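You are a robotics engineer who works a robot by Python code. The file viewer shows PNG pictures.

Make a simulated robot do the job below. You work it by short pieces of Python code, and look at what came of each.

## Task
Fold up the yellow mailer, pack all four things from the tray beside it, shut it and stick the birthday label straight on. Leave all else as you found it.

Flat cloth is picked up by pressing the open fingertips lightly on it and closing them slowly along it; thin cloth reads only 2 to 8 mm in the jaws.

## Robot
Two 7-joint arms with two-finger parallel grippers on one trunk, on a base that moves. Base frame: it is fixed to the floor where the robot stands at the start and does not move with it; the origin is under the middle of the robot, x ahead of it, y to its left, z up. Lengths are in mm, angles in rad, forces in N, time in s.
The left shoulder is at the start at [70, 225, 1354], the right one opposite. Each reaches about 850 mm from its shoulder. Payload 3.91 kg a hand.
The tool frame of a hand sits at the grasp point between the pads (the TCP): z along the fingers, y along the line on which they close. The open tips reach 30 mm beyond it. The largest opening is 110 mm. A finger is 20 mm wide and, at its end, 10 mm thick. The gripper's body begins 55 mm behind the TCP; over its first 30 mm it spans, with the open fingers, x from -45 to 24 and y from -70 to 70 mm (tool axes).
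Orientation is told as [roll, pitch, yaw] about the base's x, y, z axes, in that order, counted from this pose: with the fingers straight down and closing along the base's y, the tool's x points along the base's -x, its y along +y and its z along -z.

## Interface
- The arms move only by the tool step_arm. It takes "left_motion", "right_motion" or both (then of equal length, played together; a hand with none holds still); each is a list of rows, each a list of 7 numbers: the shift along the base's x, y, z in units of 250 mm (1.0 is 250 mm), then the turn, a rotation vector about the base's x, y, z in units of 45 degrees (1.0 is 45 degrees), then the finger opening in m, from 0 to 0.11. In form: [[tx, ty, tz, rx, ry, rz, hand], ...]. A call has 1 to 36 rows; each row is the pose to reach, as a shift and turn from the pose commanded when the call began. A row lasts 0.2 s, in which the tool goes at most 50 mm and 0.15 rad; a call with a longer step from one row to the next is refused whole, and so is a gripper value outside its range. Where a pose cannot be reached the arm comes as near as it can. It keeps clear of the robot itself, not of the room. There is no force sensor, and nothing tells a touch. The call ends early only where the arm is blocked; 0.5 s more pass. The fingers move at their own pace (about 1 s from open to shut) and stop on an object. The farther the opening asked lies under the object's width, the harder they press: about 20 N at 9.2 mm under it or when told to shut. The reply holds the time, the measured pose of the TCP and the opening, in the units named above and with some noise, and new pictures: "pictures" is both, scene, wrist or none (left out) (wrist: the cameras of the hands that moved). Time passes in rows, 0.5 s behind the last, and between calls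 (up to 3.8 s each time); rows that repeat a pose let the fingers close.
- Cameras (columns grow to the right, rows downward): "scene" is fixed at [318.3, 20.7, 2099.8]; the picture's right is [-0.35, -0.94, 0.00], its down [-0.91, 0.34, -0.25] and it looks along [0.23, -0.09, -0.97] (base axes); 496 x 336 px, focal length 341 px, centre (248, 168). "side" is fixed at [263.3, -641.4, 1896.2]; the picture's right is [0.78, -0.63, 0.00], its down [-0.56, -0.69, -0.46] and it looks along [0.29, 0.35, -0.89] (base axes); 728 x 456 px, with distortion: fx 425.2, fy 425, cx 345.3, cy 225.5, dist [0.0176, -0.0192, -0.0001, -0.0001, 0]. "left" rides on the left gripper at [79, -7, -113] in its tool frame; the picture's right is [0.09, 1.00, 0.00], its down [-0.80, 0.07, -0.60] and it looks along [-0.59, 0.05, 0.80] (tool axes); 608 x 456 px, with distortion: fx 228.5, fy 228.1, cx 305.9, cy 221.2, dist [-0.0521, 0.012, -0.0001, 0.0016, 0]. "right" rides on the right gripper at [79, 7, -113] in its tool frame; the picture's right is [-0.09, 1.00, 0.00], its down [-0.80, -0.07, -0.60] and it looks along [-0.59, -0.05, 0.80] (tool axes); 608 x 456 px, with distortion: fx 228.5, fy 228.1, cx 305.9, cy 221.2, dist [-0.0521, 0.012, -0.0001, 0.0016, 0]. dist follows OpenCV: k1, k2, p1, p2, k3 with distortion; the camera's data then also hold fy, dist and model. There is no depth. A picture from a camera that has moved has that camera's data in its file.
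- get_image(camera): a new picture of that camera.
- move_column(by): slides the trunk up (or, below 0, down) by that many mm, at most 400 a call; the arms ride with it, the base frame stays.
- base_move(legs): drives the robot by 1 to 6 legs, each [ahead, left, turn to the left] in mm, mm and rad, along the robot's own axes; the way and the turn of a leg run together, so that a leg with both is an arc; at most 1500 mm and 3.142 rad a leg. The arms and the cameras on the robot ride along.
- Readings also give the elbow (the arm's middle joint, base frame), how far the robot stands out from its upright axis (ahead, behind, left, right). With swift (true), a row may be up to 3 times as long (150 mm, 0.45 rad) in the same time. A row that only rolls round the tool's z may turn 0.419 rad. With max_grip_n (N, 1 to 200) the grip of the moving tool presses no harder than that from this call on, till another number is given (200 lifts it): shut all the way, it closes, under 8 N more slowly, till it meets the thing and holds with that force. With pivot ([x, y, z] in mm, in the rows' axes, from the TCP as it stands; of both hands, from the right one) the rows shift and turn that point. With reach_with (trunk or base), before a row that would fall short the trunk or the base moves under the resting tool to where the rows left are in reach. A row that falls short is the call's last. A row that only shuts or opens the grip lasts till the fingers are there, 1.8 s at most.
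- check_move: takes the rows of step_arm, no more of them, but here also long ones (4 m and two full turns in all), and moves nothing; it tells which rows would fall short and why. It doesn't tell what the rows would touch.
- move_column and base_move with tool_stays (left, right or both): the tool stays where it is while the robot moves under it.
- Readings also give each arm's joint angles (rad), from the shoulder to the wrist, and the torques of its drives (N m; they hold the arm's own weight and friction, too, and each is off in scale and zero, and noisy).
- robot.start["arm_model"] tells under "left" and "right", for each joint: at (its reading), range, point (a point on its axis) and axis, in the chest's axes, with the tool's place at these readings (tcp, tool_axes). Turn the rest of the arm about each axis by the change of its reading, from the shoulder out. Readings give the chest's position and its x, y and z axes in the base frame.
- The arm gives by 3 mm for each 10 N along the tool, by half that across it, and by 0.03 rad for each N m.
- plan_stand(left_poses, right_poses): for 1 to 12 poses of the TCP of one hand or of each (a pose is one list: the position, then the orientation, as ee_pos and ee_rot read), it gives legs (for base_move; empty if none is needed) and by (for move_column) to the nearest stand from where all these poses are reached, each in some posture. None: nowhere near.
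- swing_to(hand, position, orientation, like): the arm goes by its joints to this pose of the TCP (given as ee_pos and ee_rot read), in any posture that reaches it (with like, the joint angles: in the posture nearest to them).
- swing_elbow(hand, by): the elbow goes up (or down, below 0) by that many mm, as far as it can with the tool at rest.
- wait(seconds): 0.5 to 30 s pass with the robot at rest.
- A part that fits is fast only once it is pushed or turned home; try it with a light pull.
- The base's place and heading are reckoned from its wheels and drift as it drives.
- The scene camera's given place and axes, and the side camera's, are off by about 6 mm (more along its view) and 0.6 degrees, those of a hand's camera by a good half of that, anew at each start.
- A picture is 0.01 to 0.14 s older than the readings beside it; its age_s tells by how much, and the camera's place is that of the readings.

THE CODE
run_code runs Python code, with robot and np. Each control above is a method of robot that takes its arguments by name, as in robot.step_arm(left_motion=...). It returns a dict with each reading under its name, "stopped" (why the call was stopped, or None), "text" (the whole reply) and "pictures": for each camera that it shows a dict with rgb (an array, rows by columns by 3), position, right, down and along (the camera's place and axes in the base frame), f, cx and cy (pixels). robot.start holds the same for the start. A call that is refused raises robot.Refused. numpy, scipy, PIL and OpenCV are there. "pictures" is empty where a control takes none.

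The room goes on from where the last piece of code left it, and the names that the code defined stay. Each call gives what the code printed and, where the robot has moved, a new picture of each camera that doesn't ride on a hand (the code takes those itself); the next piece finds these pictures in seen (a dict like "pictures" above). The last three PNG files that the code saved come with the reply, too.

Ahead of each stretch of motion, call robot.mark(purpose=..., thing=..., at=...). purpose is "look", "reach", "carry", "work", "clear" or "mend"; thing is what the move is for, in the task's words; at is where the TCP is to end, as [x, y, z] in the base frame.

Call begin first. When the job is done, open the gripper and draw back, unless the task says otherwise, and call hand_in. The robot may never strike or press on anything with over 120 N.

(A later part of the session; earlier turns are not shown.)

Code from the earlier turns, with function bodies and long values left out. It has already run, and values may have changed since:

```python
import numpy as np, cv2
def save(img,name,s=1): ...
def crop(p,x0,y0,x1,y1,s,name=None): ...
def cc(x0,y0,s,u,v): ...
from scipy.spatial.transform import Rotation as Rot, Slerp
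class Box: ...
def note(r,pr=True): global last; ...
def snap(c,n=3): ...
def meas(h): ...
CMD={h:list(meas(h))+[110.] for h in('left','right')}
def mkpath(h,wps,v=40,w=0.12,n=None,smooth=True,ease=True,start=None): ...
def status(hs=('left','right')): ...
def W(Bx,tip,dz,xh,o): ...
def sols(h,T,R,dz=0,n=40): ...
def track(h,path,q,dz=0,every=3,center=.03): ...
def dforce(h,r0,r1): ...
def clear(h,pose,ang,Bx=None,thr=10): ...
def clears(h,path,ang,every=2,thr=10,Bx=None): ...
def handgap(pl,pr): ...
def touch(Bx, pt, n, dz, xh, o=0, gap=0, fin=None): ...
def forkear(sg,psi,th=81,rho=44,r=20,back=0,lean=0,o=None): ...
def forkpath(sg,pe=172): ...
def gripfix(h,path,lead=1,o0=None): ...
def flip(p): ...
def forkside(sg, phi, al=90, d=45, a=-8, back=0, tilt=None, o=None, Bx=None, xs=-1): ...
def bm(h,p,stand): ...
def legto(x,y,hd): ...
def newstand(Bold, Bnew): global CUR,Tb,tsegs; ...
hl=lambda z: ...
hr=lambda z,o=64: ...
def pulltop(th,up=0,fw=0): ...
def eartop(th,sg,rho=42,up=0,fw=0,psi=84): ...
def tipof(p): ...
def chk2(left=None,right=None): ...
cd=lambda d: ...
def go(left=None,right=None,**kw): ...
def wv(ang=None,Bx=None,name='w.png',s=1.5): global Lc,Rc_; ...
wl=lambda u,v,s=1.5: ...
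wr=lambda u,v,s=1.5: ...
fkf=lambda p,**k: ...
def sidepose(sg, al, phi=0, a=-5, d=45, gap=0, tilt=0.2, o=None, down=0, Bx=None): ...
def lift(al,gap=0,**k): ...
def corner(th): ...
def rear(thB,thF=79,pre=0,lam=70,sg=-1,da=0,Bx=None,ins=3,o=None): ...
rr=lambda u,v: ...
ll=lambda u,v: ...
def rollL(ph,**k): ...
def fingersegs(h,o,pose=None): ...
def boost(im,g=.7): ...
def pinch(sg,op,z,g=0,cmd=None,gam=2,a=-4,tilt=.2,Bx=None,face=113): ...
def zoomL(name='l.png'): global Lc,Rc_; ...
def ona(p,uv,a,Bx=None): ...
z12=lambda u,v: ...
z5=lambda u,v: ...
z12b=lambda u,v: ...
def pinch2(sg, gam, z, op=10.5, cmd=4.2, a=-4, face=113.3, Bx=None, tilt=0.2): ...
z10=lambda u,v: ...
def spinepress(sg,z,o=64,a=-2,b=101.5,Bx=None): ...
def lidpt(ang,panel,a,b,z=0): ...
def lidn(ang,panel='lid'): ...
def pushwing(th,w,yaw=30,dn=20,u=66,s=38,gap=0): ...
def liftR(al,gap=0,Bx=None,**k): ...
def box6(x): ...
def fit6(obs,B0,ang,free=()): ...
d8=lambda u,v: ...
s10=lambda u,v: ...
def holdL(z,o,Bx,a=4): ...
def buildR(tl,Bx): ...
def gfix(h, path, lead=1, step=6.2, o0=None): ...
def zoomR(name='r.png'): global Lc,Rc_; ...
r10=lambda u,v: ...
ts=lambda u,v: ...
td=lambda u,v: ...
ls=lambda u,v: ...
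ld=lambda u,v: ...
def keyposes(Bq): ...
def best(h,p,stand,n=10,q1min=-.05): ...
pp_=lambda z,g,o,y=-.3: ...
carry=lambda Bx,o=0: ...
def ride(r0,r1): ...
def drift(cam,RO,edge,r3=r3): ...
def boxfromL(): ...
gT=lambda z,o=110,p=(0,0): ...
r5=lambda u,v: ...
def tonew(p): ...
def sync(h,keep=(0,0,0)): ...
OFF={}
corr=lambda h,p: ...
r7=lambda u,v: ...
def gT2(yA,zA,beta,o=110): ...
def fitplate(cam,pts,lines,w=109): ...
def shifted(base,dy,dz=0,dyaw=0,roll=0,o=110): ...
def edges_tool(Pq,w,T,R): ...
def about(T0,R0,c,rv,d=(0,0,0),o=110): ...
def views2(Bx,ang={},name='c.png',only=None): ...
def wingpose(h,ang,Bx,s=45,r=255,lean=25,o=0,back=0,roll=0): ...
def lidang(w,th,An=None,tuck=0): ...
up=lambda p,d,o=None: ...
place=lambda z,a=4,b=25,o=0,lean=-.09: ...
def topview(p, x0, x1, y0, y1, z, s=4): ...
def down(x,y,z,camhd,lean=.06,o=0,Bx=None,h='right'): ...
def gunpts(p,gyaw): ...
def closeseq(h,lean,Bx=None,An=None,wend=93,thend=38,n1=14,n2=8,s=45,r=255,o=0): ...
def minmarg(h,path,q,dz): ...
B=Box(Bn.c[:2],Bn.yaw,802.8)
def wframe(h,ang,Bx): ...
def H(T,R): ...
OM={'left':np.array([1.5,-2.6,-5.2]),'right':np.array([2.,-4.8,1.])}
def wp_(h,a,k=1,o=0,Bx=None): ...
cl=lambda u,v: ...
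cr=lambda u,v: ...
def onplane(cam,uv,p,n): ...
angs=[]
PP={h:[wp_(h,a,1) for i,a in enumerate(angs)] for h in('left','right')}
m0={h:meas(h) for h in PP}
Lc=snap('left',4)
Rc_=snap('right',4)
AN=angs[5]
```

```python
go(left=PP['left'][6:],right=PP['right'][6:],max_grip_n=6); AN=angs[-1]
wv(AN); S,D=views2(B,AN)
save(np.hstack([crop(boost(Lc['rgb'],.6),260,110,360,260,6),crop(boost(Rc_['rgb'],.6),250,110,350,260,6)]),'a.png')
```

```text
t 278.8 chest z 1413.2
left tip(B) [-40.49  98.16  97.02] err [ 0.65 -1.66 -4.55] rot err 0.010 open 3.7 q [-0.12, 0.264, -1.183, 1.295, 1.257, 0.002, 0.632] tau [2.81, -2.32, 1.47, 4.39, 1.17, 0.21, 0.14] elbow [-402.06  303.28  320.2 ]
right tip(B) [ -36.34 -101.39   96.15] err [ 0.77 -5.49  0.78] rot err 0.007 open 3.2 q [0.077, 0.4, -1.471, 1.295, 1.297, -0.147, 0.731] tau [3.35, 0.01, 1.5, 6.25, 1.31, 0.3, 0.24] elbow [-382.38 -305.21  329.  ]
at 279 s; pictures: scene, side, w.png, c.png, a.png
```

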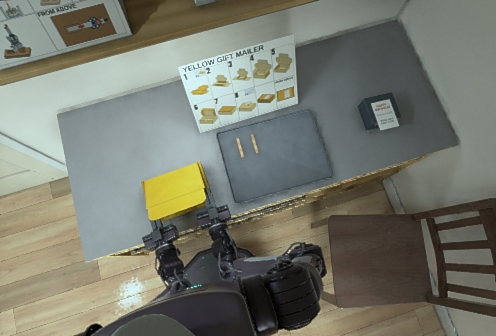

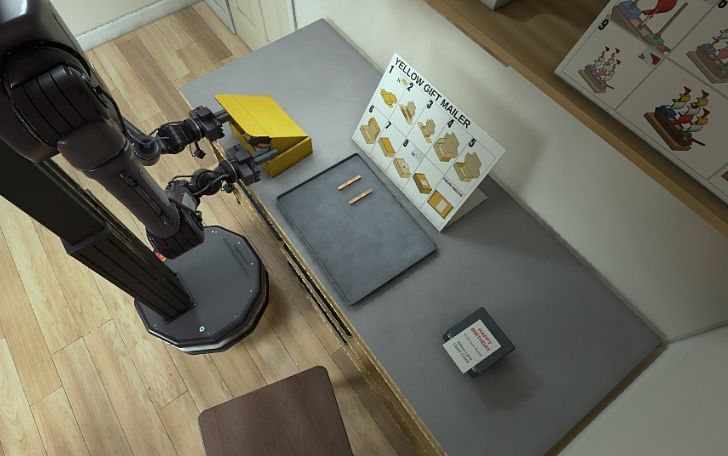

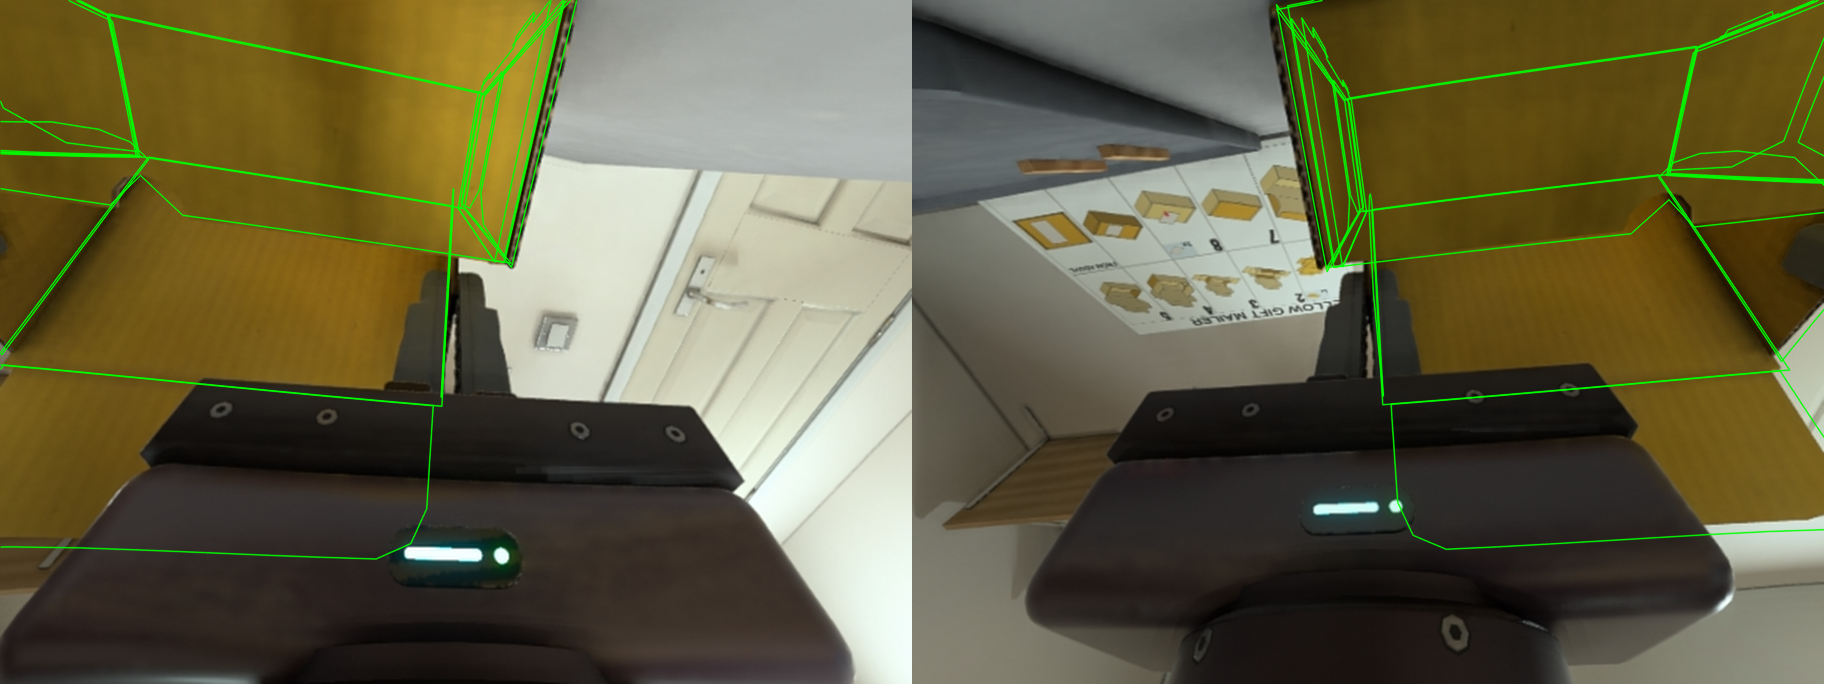

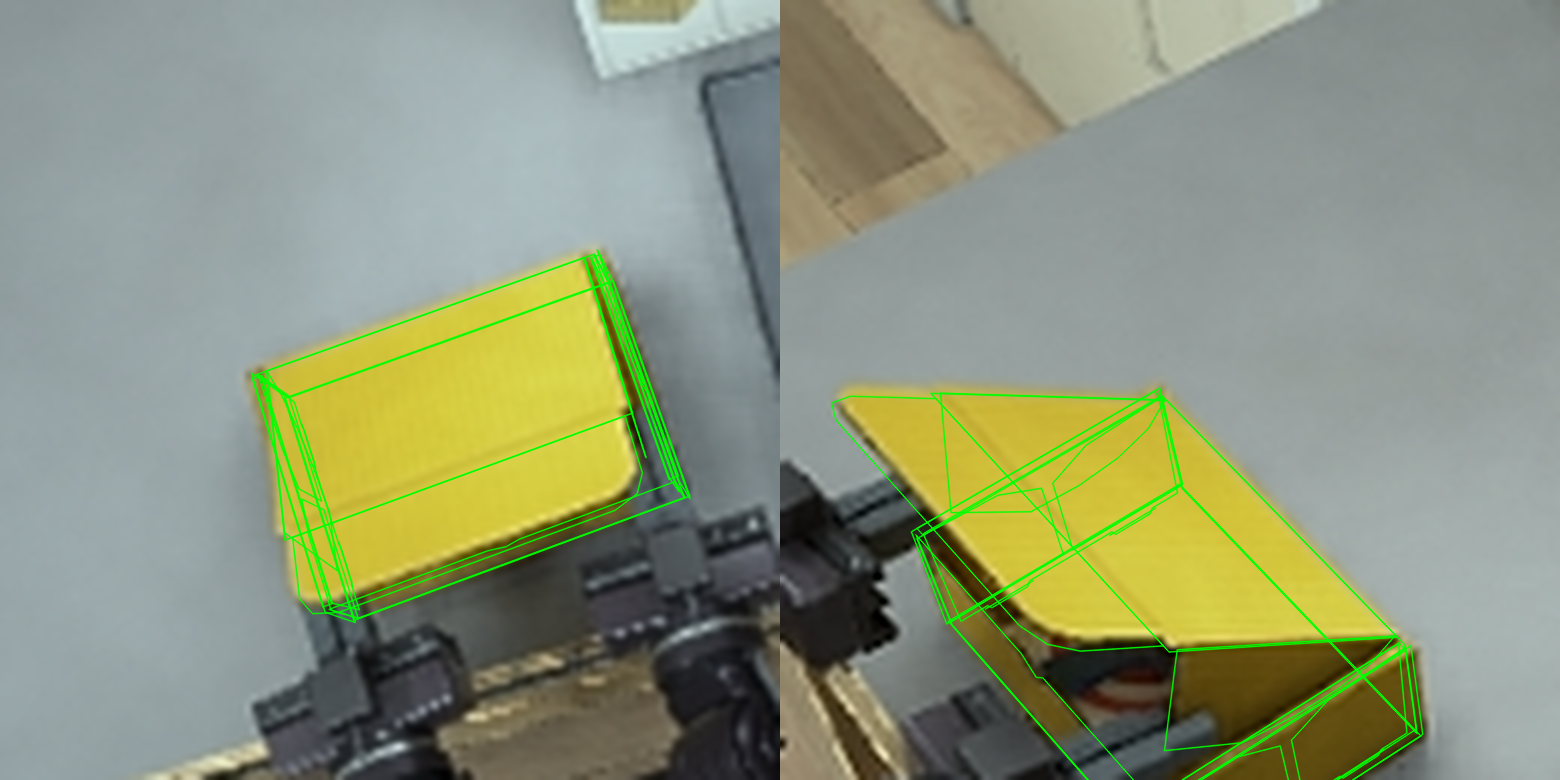

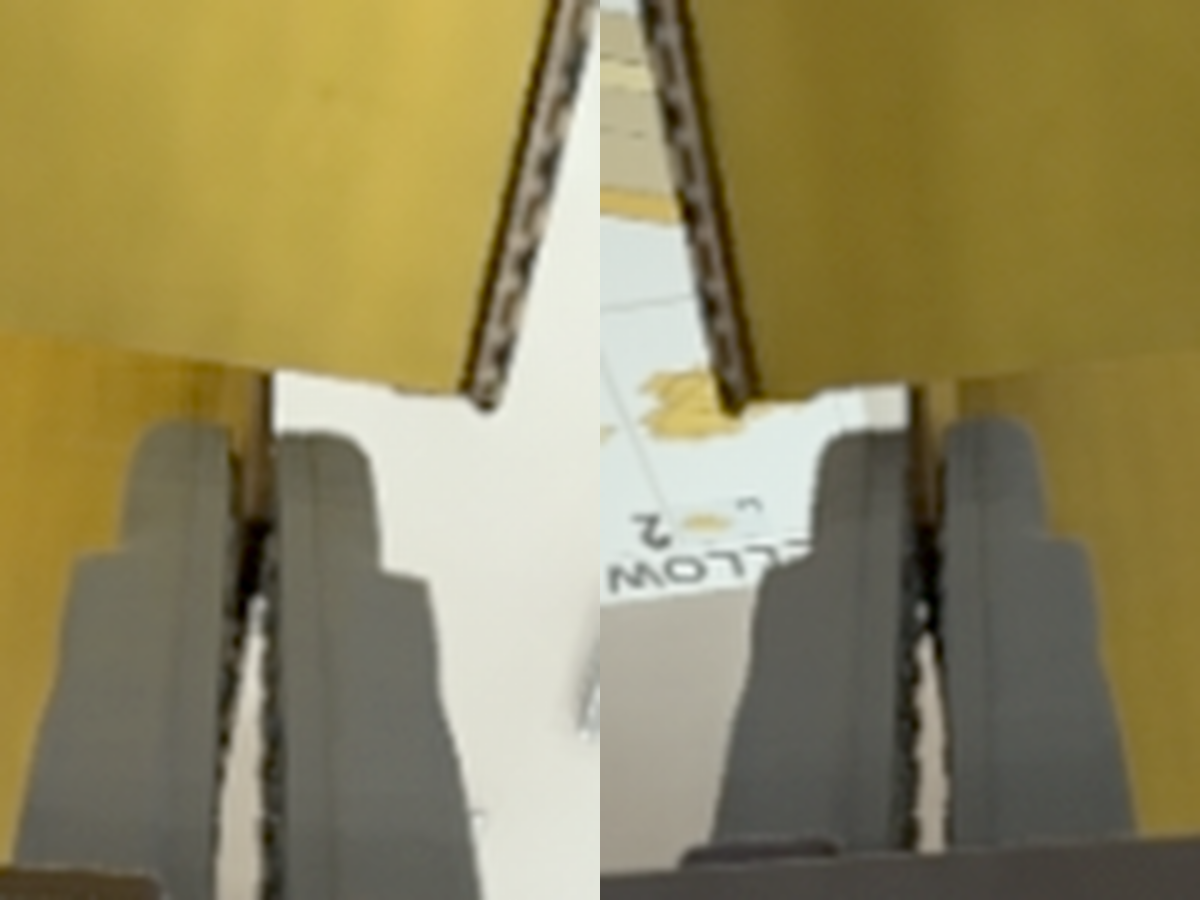

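```python
B=Box(B.c[:2]+[1,-.8],B.yaw,802.8)
print(sync('left'),sync('right'))
e2=lambda d:np.array([np.cos(np.radians(d)),0,np.sin(np.radians(d))])
def crease(th): return np.array([76,0,73.])+147*e2(180-th)
def tuckpose(th,ph,s=46,b=-35,p=9,o=50,gap=0):
    u=e2(180-th+ph); n=e2(90-th+ph); d=e2(-p); x=e2(-p-90)
    K=crease(th)+65*u+2.5*n+(65-s)*d-x*gap if ph<th+p else crease(th)+s*u+(2.5+gap)*n
    return corr('right',W(B,K-10*x+[0,b,0],d,x,o))
def AA(th,ph): a=dict(AN); a.update(wL=90,wR=90,B=90,lid=90-th,tuck=ph); return a
TR,RR,_=CMD['right']
w1=(TR-RR[:,2]*40,RR,24); t0=tuckpose(35,0,gap=14)
wp=[w1,corr('right',W(B,(-122,-92,135),e2(-9),e2(-99),34)),corr('right',W(B,(-122,-55,205),e2(-9),e2(-99),50)),(t0[0]+B.R@[-12,0,6],t0[1],50),tuckpose(35,0,gap=3)]
PA=[(TR,RR,24)]+gfix('right',mkpath('right',wp,v=34,start=(TR,RR,24)),o0=24)
PB=[tuckpose(35,ph) for ph in(8,20,33,45,55)]
real=lambda h,p:(p[0]+OFF[h],p[1],p[2])
clears('right',[real('right',p) for p in PA],AA(35,0),every=1,thr=12)
print([round(handgap(real('left',CMD['left']),real('right',p))) for p in PA+PB]); print(chk2(right=PA+PB))
print(clear('left',real('left',CMD['left']),AA(35,55),thr=20))
qR=track('right',PA+PB,last['right_joint angles'],every=6)
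def lidpose(th,r=105,b=-5,psi=-60,p=50,gap=0,h='left',o=0):
    n=e2(90-th); pt=np.array([76,b,73.])+r*e2(180-th)+2.5*n
    c,s_=np.cos(np.radians(psi)),np.sin(np.radians(psi)); cp,sp=np.cos(np.radians(p)),np.sin(np.radians(p))
    return corr(h,touch(B,pt,-n,(cp*c,cp*s_,-sp),(-sp*c,-sp*s_,-cp),o=o,gap=gap))
TL,RL,_=CMD['left']
for psi,p in((-60,50),(-45,50),(-75,50),(-60,40),(-60,60)):
    e=lidpose(35,psi=psi,p=p,gap=3); mid=Slerp([0,1],Rot.from_matrix([RL,e[1]]))
    wp=[(TL-RL[:,2]*38,RL,24),(B.w(np.array([-118,150,125.])),mid(.15).as_matrix(),24),(B.w(np.array([-70,150,200.])),mid(.6).as_matrix(),0),(e[0]+B.R@[5,25,30],e[1],0),e]
    PL=mkpath('left',wp,v=38,start=(TL,RL,24))
    m,q=minmarg('left',PL+[lidpose(t,psi=psi,p=p) for t in(25,12,0)],last['left_joint angles'],0); print(psi,p,len(PL),m.min(),q.round(2),clear('left',real('left',e),AA(35,55),thr=25),round(min(handgap(real('left',x),real('right',PB[-1])) for x in PL)))
```

```text
[ 0.66 -1.66 -4.55] [ 0.79 -5.49  0.78]
right 0 [ -37.37 -100.64   96.02] {'fin-:wR': 10}
right 1 [ -57.14 -100.32   98.13] {'fin-:wR': 10}
right 9 [-75.43 -35.   206.51] {'fin+:tuck': 4, 'fin-:tuck': 4}
[65, 65, 68, 76, 76, 67, 66, 62, 56, 52, 42, 31, 23, 21, 20]
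every row is in reach
{'fin+:F': 19, 'fin+:tuck': 18, 'fin+:eFL': 18, 'fin+:wL': 0, 'fin+:oL': 14, 'fin+:sL': 14, 'fin+:iL': 13, 'fin-:tuck': 13, 'fin-:wL': 2, 'fin-:oL': 20, 'fin-:sL': 17, 'fin-:iL': 17, 'rail:tuck': 9}
right 0 [0.01, 0.38, -1.35, 1.32, 1.23, -0.07, 0.68] err 0.0 marg 0.24 elbow [-401.49 -297.5   325.93] w5 [-329.18  -90.78  142.32] w6 [-254.67  -89.5   133.62]
right 6 [-0.46, 0.39, -1.09, 1.86, 1.09, 0.17, 0.13] err 0.0 marg 0.38 elbow [-524.29 -295.73  352.6 ] w5 [-411.05  -50.25  259.89] w6 [-340.06  -51.88  235.7 ]
right 12 [-0.43, 0.23, -0.96, 1.68, 0.95, 0.22, 0.13] err 0.0 marg 0.51 elbow [-518.76 -250.67  338.16] w5 [-376.83  -27.44  229.98] w6 [-307.    -29.53  202.62]
right 14 [-0.43, 0.21, -0.94, 1.62, 0.93, 0.25, 0.16] err 0.0 marg 0.53 elbow [-516.84 -243.48  336.18] w5 [-374.    -26.68  216.71] w6 [-304.98  -29.53  187.44]
-60 50 16 0.37 [ 0.26  0.6  -0.97  1.68 -0.47 -0.49  0.61] {'fin+:lid': 11, 'fin-:lid': 6, 'fin-:tuck': 19} 11
-45 50 14 0.36 [ 0.17  0.56 -1.    1.74 -0.19 -0.66  0.63] {'fin+:lid': 10, 'fin-:lid': 6, 'fin-:tuck': 16} 12
-75 50 18 0.38 [ 0.43  0.61 -1.06  1.57 -0.66 -0.3   0.56] {'fin+:lid': 12, 'fin-:lid': 6, 'fin-:tuck': 23} 10
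-60 40 15 0.42 [ 0.17  0.63 -0.94  1.66 -0.32 -0.28  0.48] {'fin+:lid': 11, 'fin-:lid': 6, 'fin-:tuck': 16} 11
-60 60 16 0.33 [ 0.41  0.54 -1.05  1.64 -0.67 -0.65  0.81] {'fin+:lid': 11, 'fin-:lid': 6, 'fin-:tuck': 22} 10
at 279 s; pictures: scene, side
```

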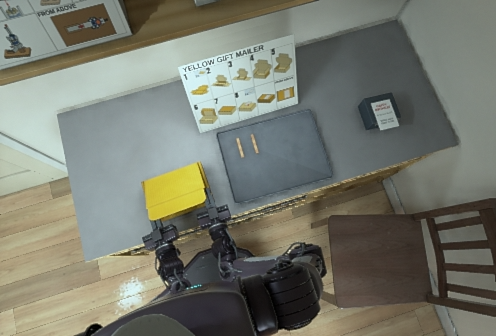

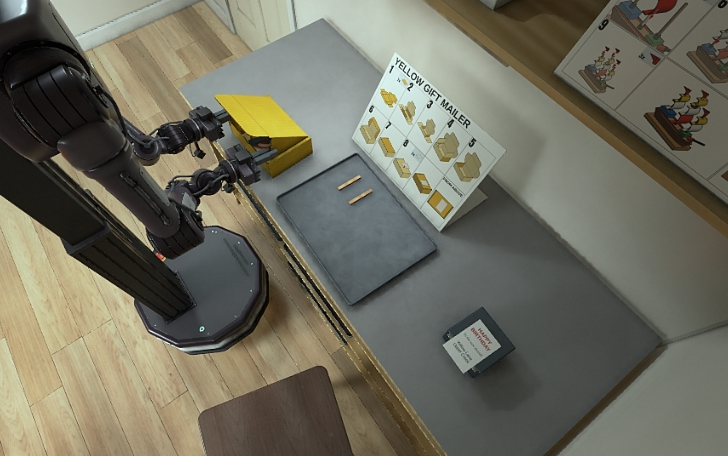

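```python
tp=lambda th,ph,gap=0,s=46:tuckpose(th,ph,s=s,b=-52,o=40,gap=gap)
t0=tp(35,0,14)
wp=[w1,corr('right',W(B,(-120,-94,135),e2(-9),e2(-99),34)),corr('right',W(B,(-120,-68,205),e2(-9),e2(-99),40)),(t0[0]+B.R@[-12,0,6],t0[1],40),tp(35,0,3)]
PA=[(TR,RR,24)]+gfix('right',mkpath('right',wp,v=34,start=(TR,RR,24)),o0=24)
PB=[tp(35,ph) for ph in(12,26,38,46)]
clears('right',[real('right',p) for p in PA],AA(35,0),every=1,thr=12)
print([round(handgap(real('left',CMD['left']),real('right',p))) for p in PA+PB]); tx=chk2(right=PA+PB); print(tx)
if 'every row' in tx:
    robot.mark(purpose='reach',thing='mailer lid, tuck flap',at=[float(x) for x in real('right',PA[-1])[0]])
    go(right=PA); r_b=last; R0c=snap('right',2)
    robot.mark(purpose='work',thing='mailer lid, tuck flap',at=[float(x) for x in real('right',PB[-1])[0]])
    go(right=PB); print(dforce('right',r_b,last),dforce('left',r_b,last))
    AN=AA(35,46); wv(AN); S,D=views2(B,AN,only=['lid','tuck','F','oR'])
```

```text
right 0 [ -37.37 -100.64   96.02] {'fin-:wR': 10}
right 1 [ -57.94 -100.29   98.21] {'fin-:wR': 10}
right 8 [-75.43 -52.   206.51] {'fin+:tuck': 4, 'fin-:tuck': 4}
[65, 65, 70, 78, 76, 75, 75, 73, 61, 50, 41, 38, 38]
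every row is in reach
t 281.7 chest z 1413.6
right tip(B) [-77.56 -51.61 207.93] err [-1.37 -4.95  2.21] rot err 0.006 open 40.1 q [-0.29, 0.393, -1.145, 1.827, 1.129, 0.031, 0.145] tau [1.13, -0.93, -0.39, 8.95, 0.31, 0.66, 0.14] elbow [-479.37 -300.62  333.7 ]
t 283.1 chest z 1413.5
right tip(B) [-90.05 -52.94 163.07] err [-0.83 -6.3   2.84] rot err 0.007 open 39.3 q [-0.305, 0.351, -1.129, 1.658, 1.124, 0.122, 0.262] tau [0.25, -0.97, -0.72, 7.27, -0.11, -0.2, 0.02] elbow [-484.61 -287.8   334.3 ]
[ 0.76  0.54 -4.82] [-3.54 -1.2   5.33]
at 283 s; pictures: scene, side, w.png, c.png
```

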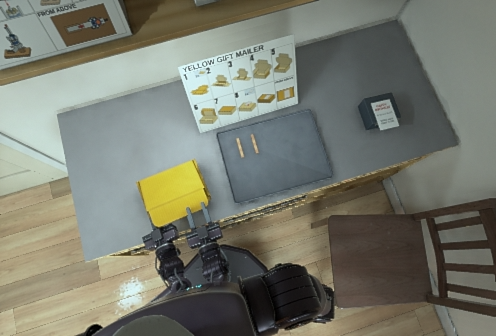

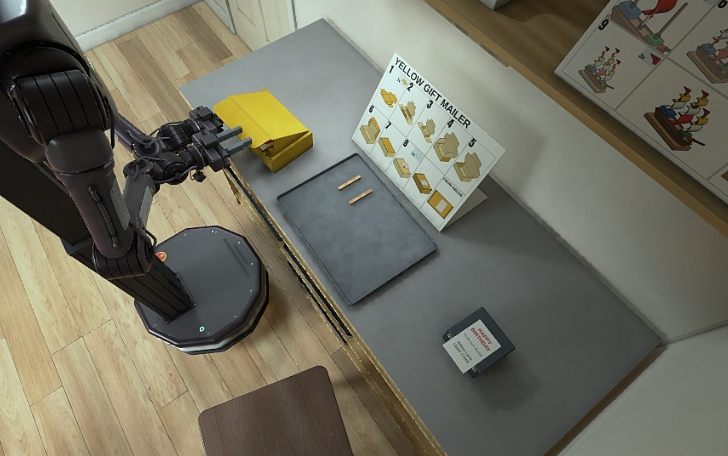

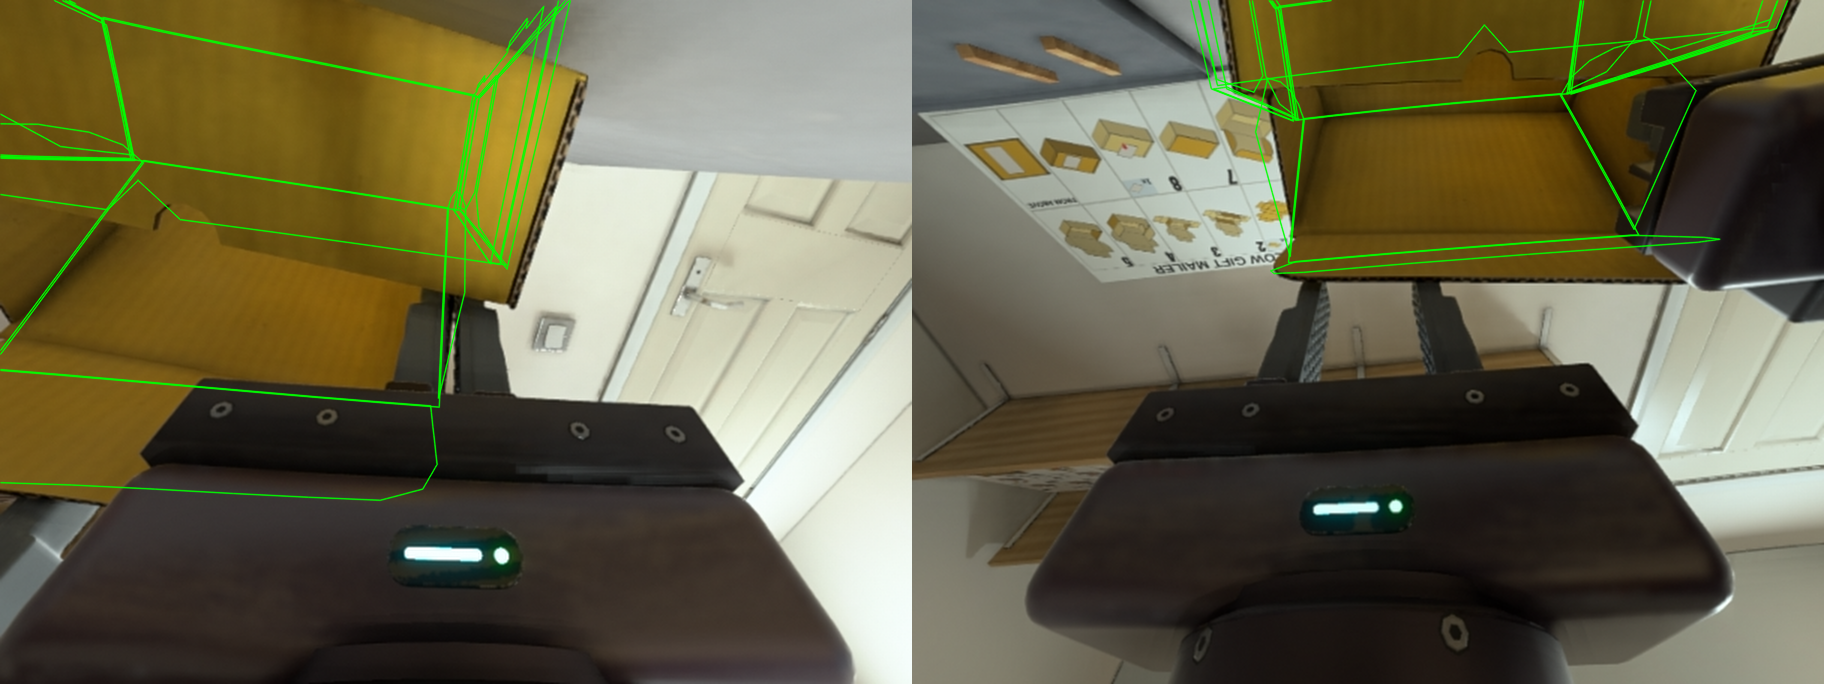

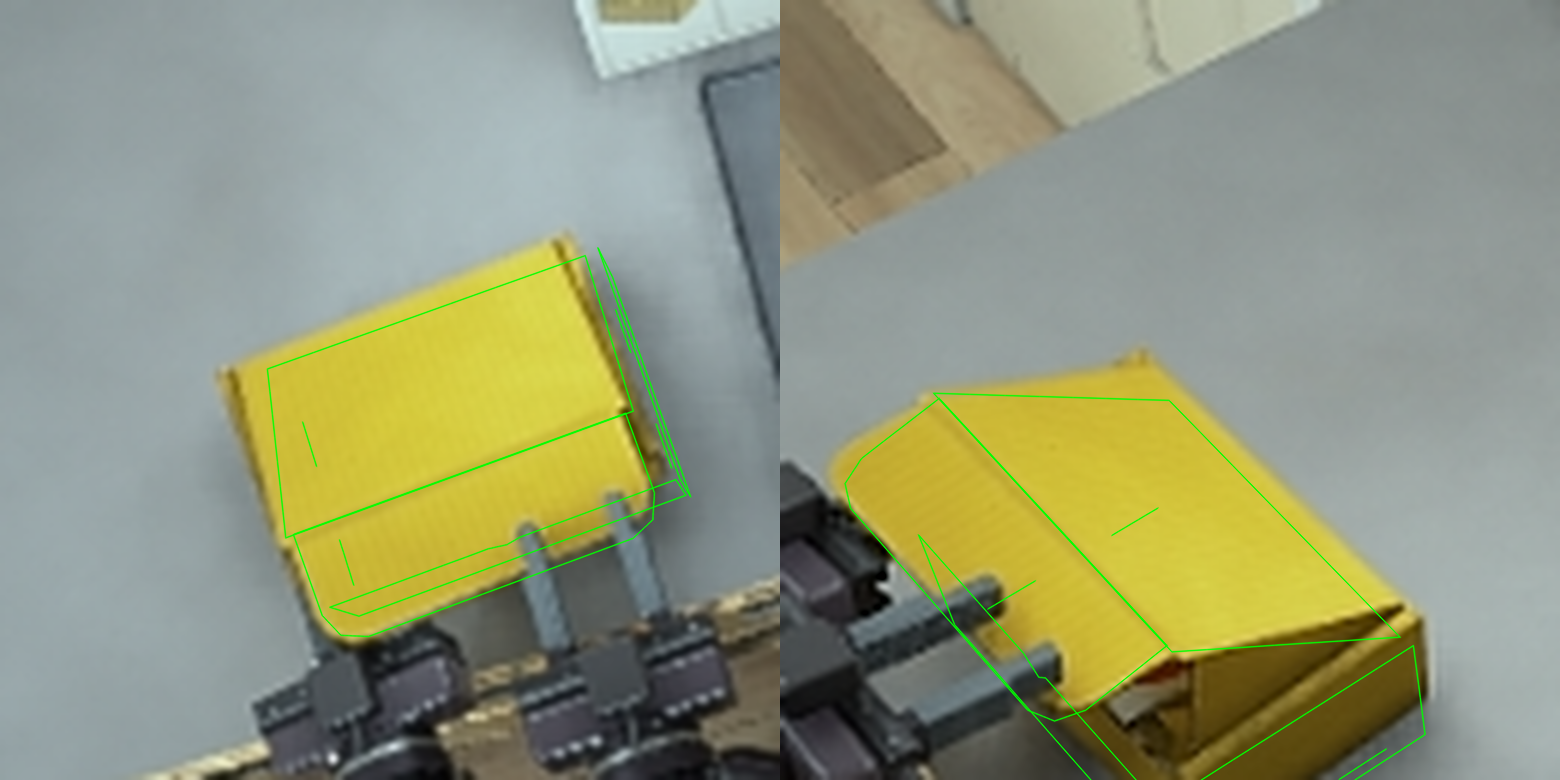

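```python
Lc=snap('left',5); Rc_=snap('right',5)
save(boost(Lc['rgb'],.6),'a.png',2); save(boost(Rc_['rgb'],.6),'b.png',2)
S=snap('scene',5); D=snap('side',5)
save(np.hstack([crop(S,120,140,230,240,7),crop(D,205,80,325,180,7)]),'c.png'); status()
```

```text
t 283.1 chest z 1413.5
left tip(B) [-41.62  99.49  95.62] err [ 0.57 -1.5  -5.81] rot err 0.015 open 3.1 q [-0.119, 0.258, -1.18, 1.295, 1.257, -0.009, 0.625] tau [3.8, -3.61, -0.62, 6.1, 1.19, 0.99, 0.06] elbow [-399.26  302.66  315.6 ]
right tip(B) [-90.05 -52.94 163.07] err [-0.83 -6.3   2.84] rot err 0.007 open 39.3 q [-0.305, 0.351, -1.129, 1.658, 1.124, 0.122, 0.262] tau [0.25, -0.97, -0.72, 7.27, -0.11, -0.2, 0.02] elbow [-484.61 -287.8   334.3 ]
at 283 s; pictures: a.png, b.png, c.png
```

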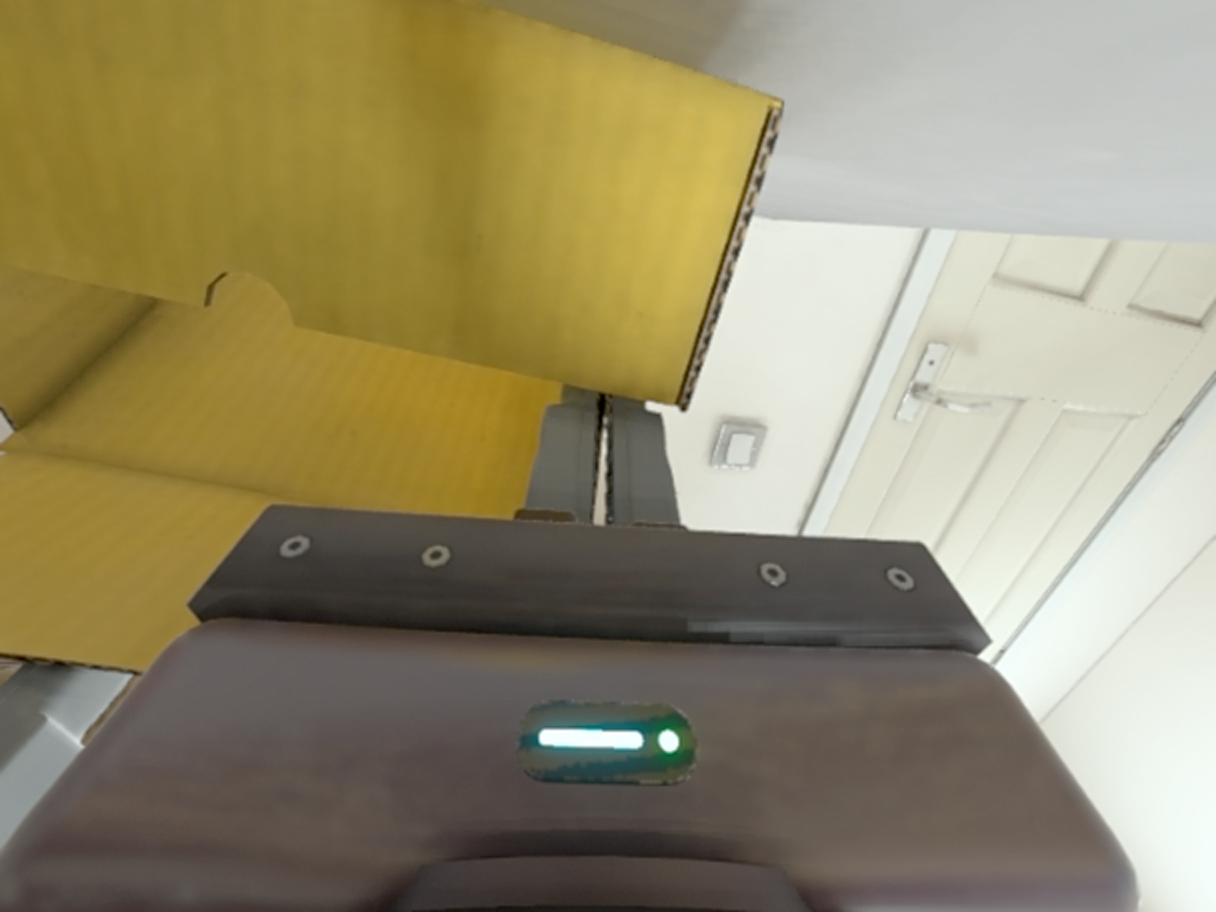

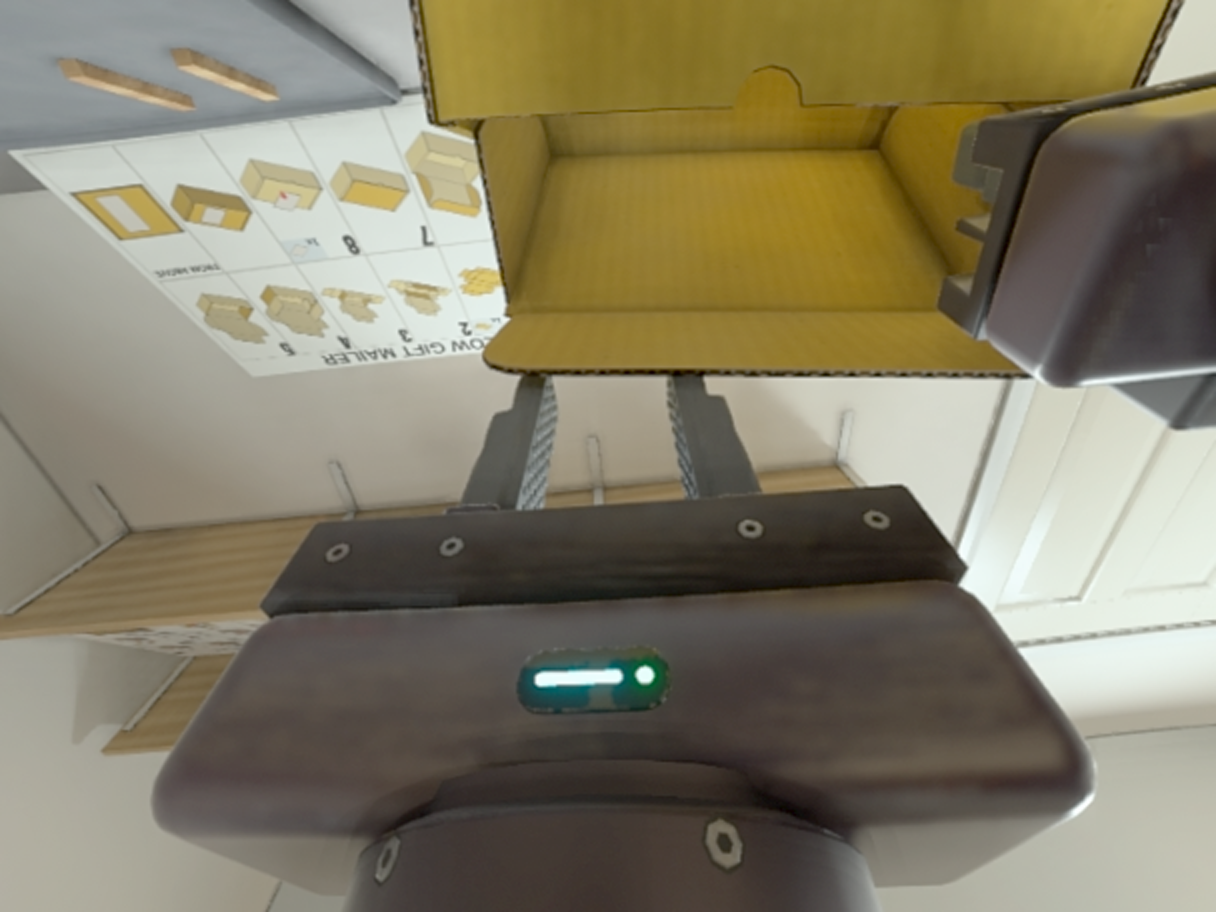

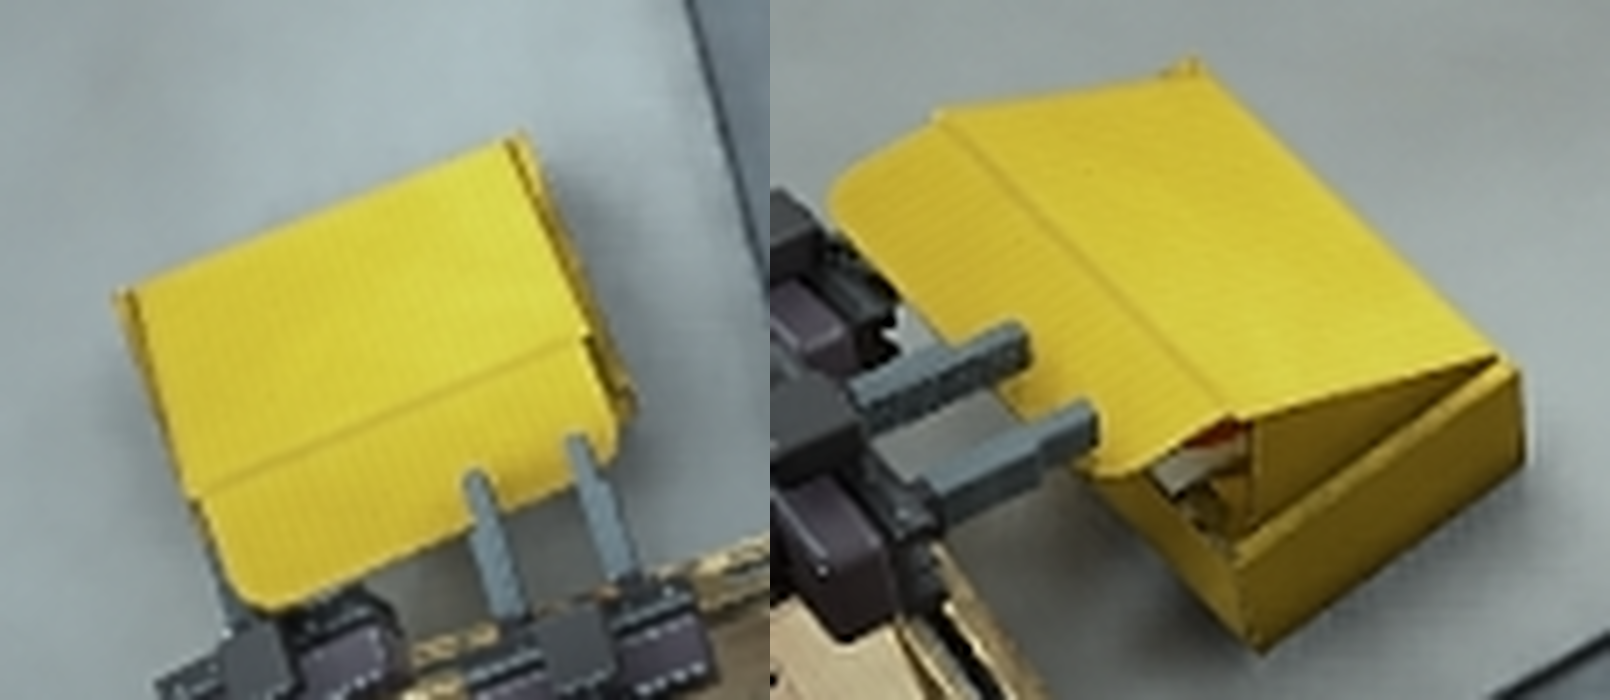

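```python
h2=lambda u,v:np.array([u,v])/2-.25
cs=lambda u,v:cc(120,140,7,u,v); cd=lambda u,v:cc(205,80,7,u-770,v)
obs=[(Lc,'oL',(-77.5,112,-1),h2(783,101)),(Lc,'oL',(-77.5,185.5,-1),h2(686,411)),(Lc,'F',((-148.5,10),(-148.5,100)),h2(296,326)),(Lc,'F',((-148.5,-10),(-148.5,-100)),h2(205,305)),(Lc,'F',((-148.5,-10),(-148.5,-100)),h2(10,267)),
(Lc,'F',((-76,-100,-2),(-76,100,-2)),h2(490,6)),
(Rc_,'oR',(-77.5,-185.5,-1),h2(430,125)),(Rc_,'F',((-148.5,10),(-148.5,100)),h2(805,106)),(Rc_,'F',((-148.5,-10),(-148.5,-100)),h2(730,108)),(Rc_,'oL',((-77.5,112,-1),(-77.5,185.5,-1)),h2(1170,30)),
(Rc_,'lid',(149.3,-100.5),h2(553,156)),(Rc_,'lid',(149.3,100.5),h2(879,149)),(Rc_,'lid',((297,-100),(297,100)),h2(520,314)),(Rc_,'lid',((297,-100),(297,100)),h2(930,310)),
(Rc_,'tuck',((363,-70,-1),(363,70,-1)),h2(560,373)),(Rc_,'tuck',((363,-70,-1),(363,70,-1)),h2(980,375)),
(D,'oR',(-77.5,-112,-1),cd(1258,655)),(D,'oR',(77.5,-112,-1),cd(1526,462)),(D,'oR',(77.5,-185.5,-1),cd(1520,372)),(D,'oL',(77.5,185.5,-1),cd(1190,58)),(D,'lid',(297,-102.5,-2),cd(1240,418)),(D,'lid',(297,102.5,-2),cd(932,116)),
(S,'oL',(77.5,185.5,-1),cs(110,294)),(S,'oR',(77.5,-185.5,-1),cs(524,131)),(S,'lid',(297,-102.5,-2),cs(593,335)),(S,'lid',(297,102.5,-2),cs(187,498))]
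B6,A6=fit6(obs,B,AN,free=('lid','tuck'))
print('theta',90-A6['lid'])
for c in((-76,-112),(-76,112),(76,-112),(76,112)): print(c,B.l(B6.w(np.array([*c,0.]))))
for h in('left','right'):
    T,R=meas(h); print(h,B6.l(T+30*R[:,2]),B6.R.T@R[:,2])
print(clear('left',(*meas('left'),3),A6,B6,thr=15))
```

```text
c [620.64 194.25 810.37] yaw 3.41 tilt a,b [3.73 0.24] {'lid': 61.9, 'tuck': 24.4} res [0.9 1.8 0.1 0.7 0.3 0.1 1.3 0.  0.  0.4 1.  0.4 0.9 0.2 0.  0.  0.5 0.4 0.8 0.9 0.6 1.  0.9 0.1 0.5 0.6]
theta 28.058061568165733
(-76, -112) [ -61.36 -101.14    0.6 ]
(-76, 112) [-73.74 122.04  15.18]
(76, -112) [ 90.4  -92.68  -0.04]
(76, 112) [ 78.02 130.51  14.53]
left [-45.52  92.99  81.98] [ 0.98 -0.01 -0.18]
right [-102.66  -51.82  158.78] [ 0.99 -0.07 -0.14]
{'fin+:F': 3, 'fin+:eFL': 5, 'fin+:wL': 0, 'fin+:oL': 2, 'fin+:sL': 3, 'fin+:iL': 3, 'fin-:F': 6, 'fin-:wL': 9}
at 283 s; pictures: none, as the robot has not moved
```

```python
print(sync('left'),sync('right'))
edge=B6.w(np.array([0,-112,0.]))
def boxroll(k):
    b=Box(B6.c[:2],B6.yaw,802.8); Rf=b.R.copy(); Q=Slerp([0,1],Rot.from_matrix([B6.R,Rf]))(k).as_matrix()
    b.R=Q; e=edge.copy(); e[2]+=k*(802.8-edge[2]); b.c=e-Q@np.array([0,-112,0.]); return b
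Bf=boxroll(1); print(Bf.c)
def AA(th,ph,wl=90): a=dict(AN); a.update(wL=wl,wR=90,B=90,lid=90-th,tuck=ph); return a
# left: keep its pose in the wing's plane, ease the out-of-plane misfit
TLm,_=meas('left'); TRm,_=meas('right')
G0=np.linalg.inv(wframe('left',AA(28,24,100),B6))@H(TLm,CMD['left'][1]); tipw=G0@[0,0,30,1]; print('tip in wing',tipw,G0[:3,:3].round(2))
lean=np.degrees(np.arctan2(-G0[1,2],-G0[0,2])); print(lean)
def Lpose(k,th=37):
    Bx=boxroll(k); t=28+(th-28)*k
    M0=wframe('left',AA(t,0,100-3*k),Bx)@G0; p=wingpose('left',AA(t,0,100-3*k),Bx,s=tipw[1]-102.5,r=tipw[0],lean=lean)
    R=Slerp([0,1],Rot.from_matrix([M0[:3,:3],p[1]]))(k).as_matrix(); tip=(M0@[0,0,30,1])[:3]*(1-k)+(p[0]+30*p[1][:,2])*k
    return (tip-30*R[:,2]-OFF['left'],R,0)
def tuckpose(th,ph,s=50,b=-52,p=9,o=40,gap=0,Bx=None):
    u=e2(180-th+ph); n=e2(90-th+ph); d=e2(-p); x=e2(-p-90)
    K=crease(th)+65*u+2.5*n+(65-s)*d-x*gap if ph<th+p else crease(th)+s*u+(2.5+gap)*n
    return corr('right',W(Bx or B,K-10*x+[0,b,0],d,x,o))
p0=tuckpose(28,24.4,Bx=B6); print('R model vs now',B6.R.T@(p0[0]+30*p0[1][:,2]-CMD['right'][0]-30*CMD['right'][1][:,2]))
def Rpose(k,ph,th=37):
    p=tuckpose(28+(th-28)*k,ph,Bx=boxroll(k)); R=Slerp([0,1],Rot.from_matrix([CMD['right'][1],tuckpose(th,ph,Bx=Bf)[1]]))(k).as_matrix()
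    return (p[0]+30*p[1][:,2]-30*R[:,2],R,40)
seq=[(.25,23),(.55,22),(.85,22),(1,26),(1,36),(1,46),(1,54)]
PL=[Lpose(k) for k,ph in seq]; PR=[Rpose(k,ph) for k,ph in seq]
print([Bf.l(p[0]+OFF['left']+30*p[1][:,2]).round(1).tolist() for p in [CMD['left']]+PL[:4]]); print([Bf.l(p[0]+OFF['right']+30*p[1][:,2]).round(1).tolist() for p in [CMD['right']]+PR])
for ph in(46,54,60): print(ph,clear('left',real('left',(*PL[-1][:2],3)),AA(37,ph,97),Bf,thr=15))
print([round(handgap(real('left',a),real('right',b))) for a,b in zip(PL,PR)]); print(chk2(left=PL,right=PR))
```

```text
[ 0.58 -1.5  -5.81] [-0.8  -6.31  2.84]
[620.61 194.48 802.8 ]
tip in wing [260.97 152.22   0.68   1.  ] [[-0.3  -0.06 -0.95]
 [ 0.95 -0.02 -0.3 ]
 [-0.   -1.    0.07]]
17.731576005512718
R model vs now [ 0.54 -0.3  -2.51]
[[-45.1, 86.9, 95.8], [-44.8, 89.3, 97.1], [-44.3, 92.2, 98.5], [-43.4, 95.3, 99.9], [-42.9, 96.9, 100.5]]
[[-102.0, -62.2, 162.9], [-98.2, -60.1, 168.5], [-94.0, -57.2, 177.3], [-89.5, -53.8, 184.7], [-88.3, -52.0, 183.9], [-90.0, -52.0, 172.6], [-89.6, -52.0, 166.0], [-88.4, -52.0, 159.1]]
46 {'fin+:wL': 2, 'fin-:tuck': 15, 'fin-:wL': 0, 'rail:tuck': 3}
54 {'fin+:tuck': 12, 'fin+:wL': 2, 'fin-:tuck': 5, 'fin-:wL': 0, 'rail:tuck': 4}
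60 {'fin+:tuck': 8, 'fin+:wL': 2, 'fin-:tuck': 0, 'fin-:wL': 0, 'rail:tuck': 3}
[39, 39, 39, 38, 36, 35, 35]
every row is in reach
at 283 s; pictures: scene, side
```

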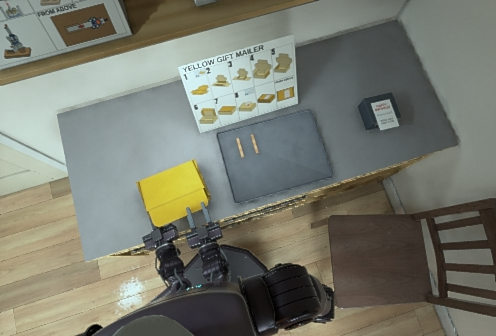

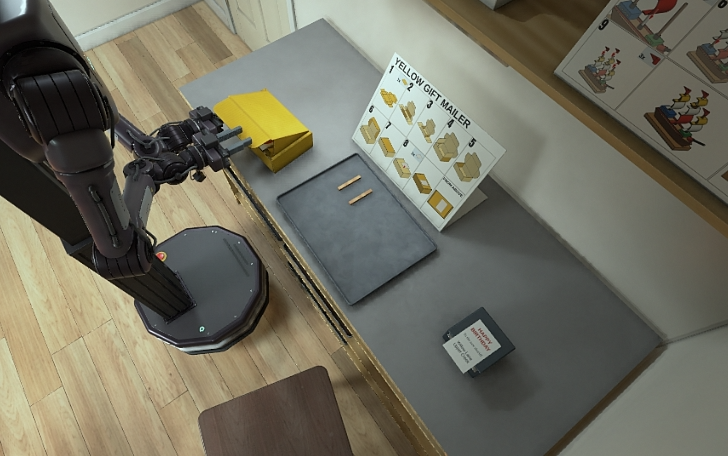

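```python
robot.mark(purpose='mend',thing='yellow mailer',at=[float(x) for x in real('left',PL[3])[0]])
r_b=last
go(left=[tuple(CMD['left'])]+PL[:4],right=[tuple(CMD['right'])]+PR[:4],max_grip_n=200)
B=Bf; AN=AA(37,26,97); print(dforce('left',r_b,last),dforce('right',r_b,last))
wv(AN); S,D=views2(B,AN,only=['lid','tuck','F','oR'])
```

```text
t 284.6 chest z 1413.5
left tip(B) [-37.69 107.72 101.13] err [ 2.8  -3.02 -5.25] rot err 0.011 open 2.0 q [-0.141, 0.335, -1.145, 1.499, 1.196, -0.206, 0.525] tau [4.33, -1.3, 1.57, 5.96, 1.37, 0.6, 0.09] elbow [-405.26  327.69  324.4 ]
right tip(B) [-74.4  -39.85 184.46] err [ 1.76 -4.09  3.27] rot err 0.011 open 40.2 q [-0.26, 0.387, -1.155, 1.737, 1.086, 0.063, 0.22] tau [0.41, -1.13, -0.42, 7.06, 0.42, 0.24, 0.01] elbow [-471.96 -298.85  334.9 ]
[ 4.48  1.82 -2.89] [-1.59 -1.54  2.28]
at 285 s; pictures: scene, side, w.png, c.png
```

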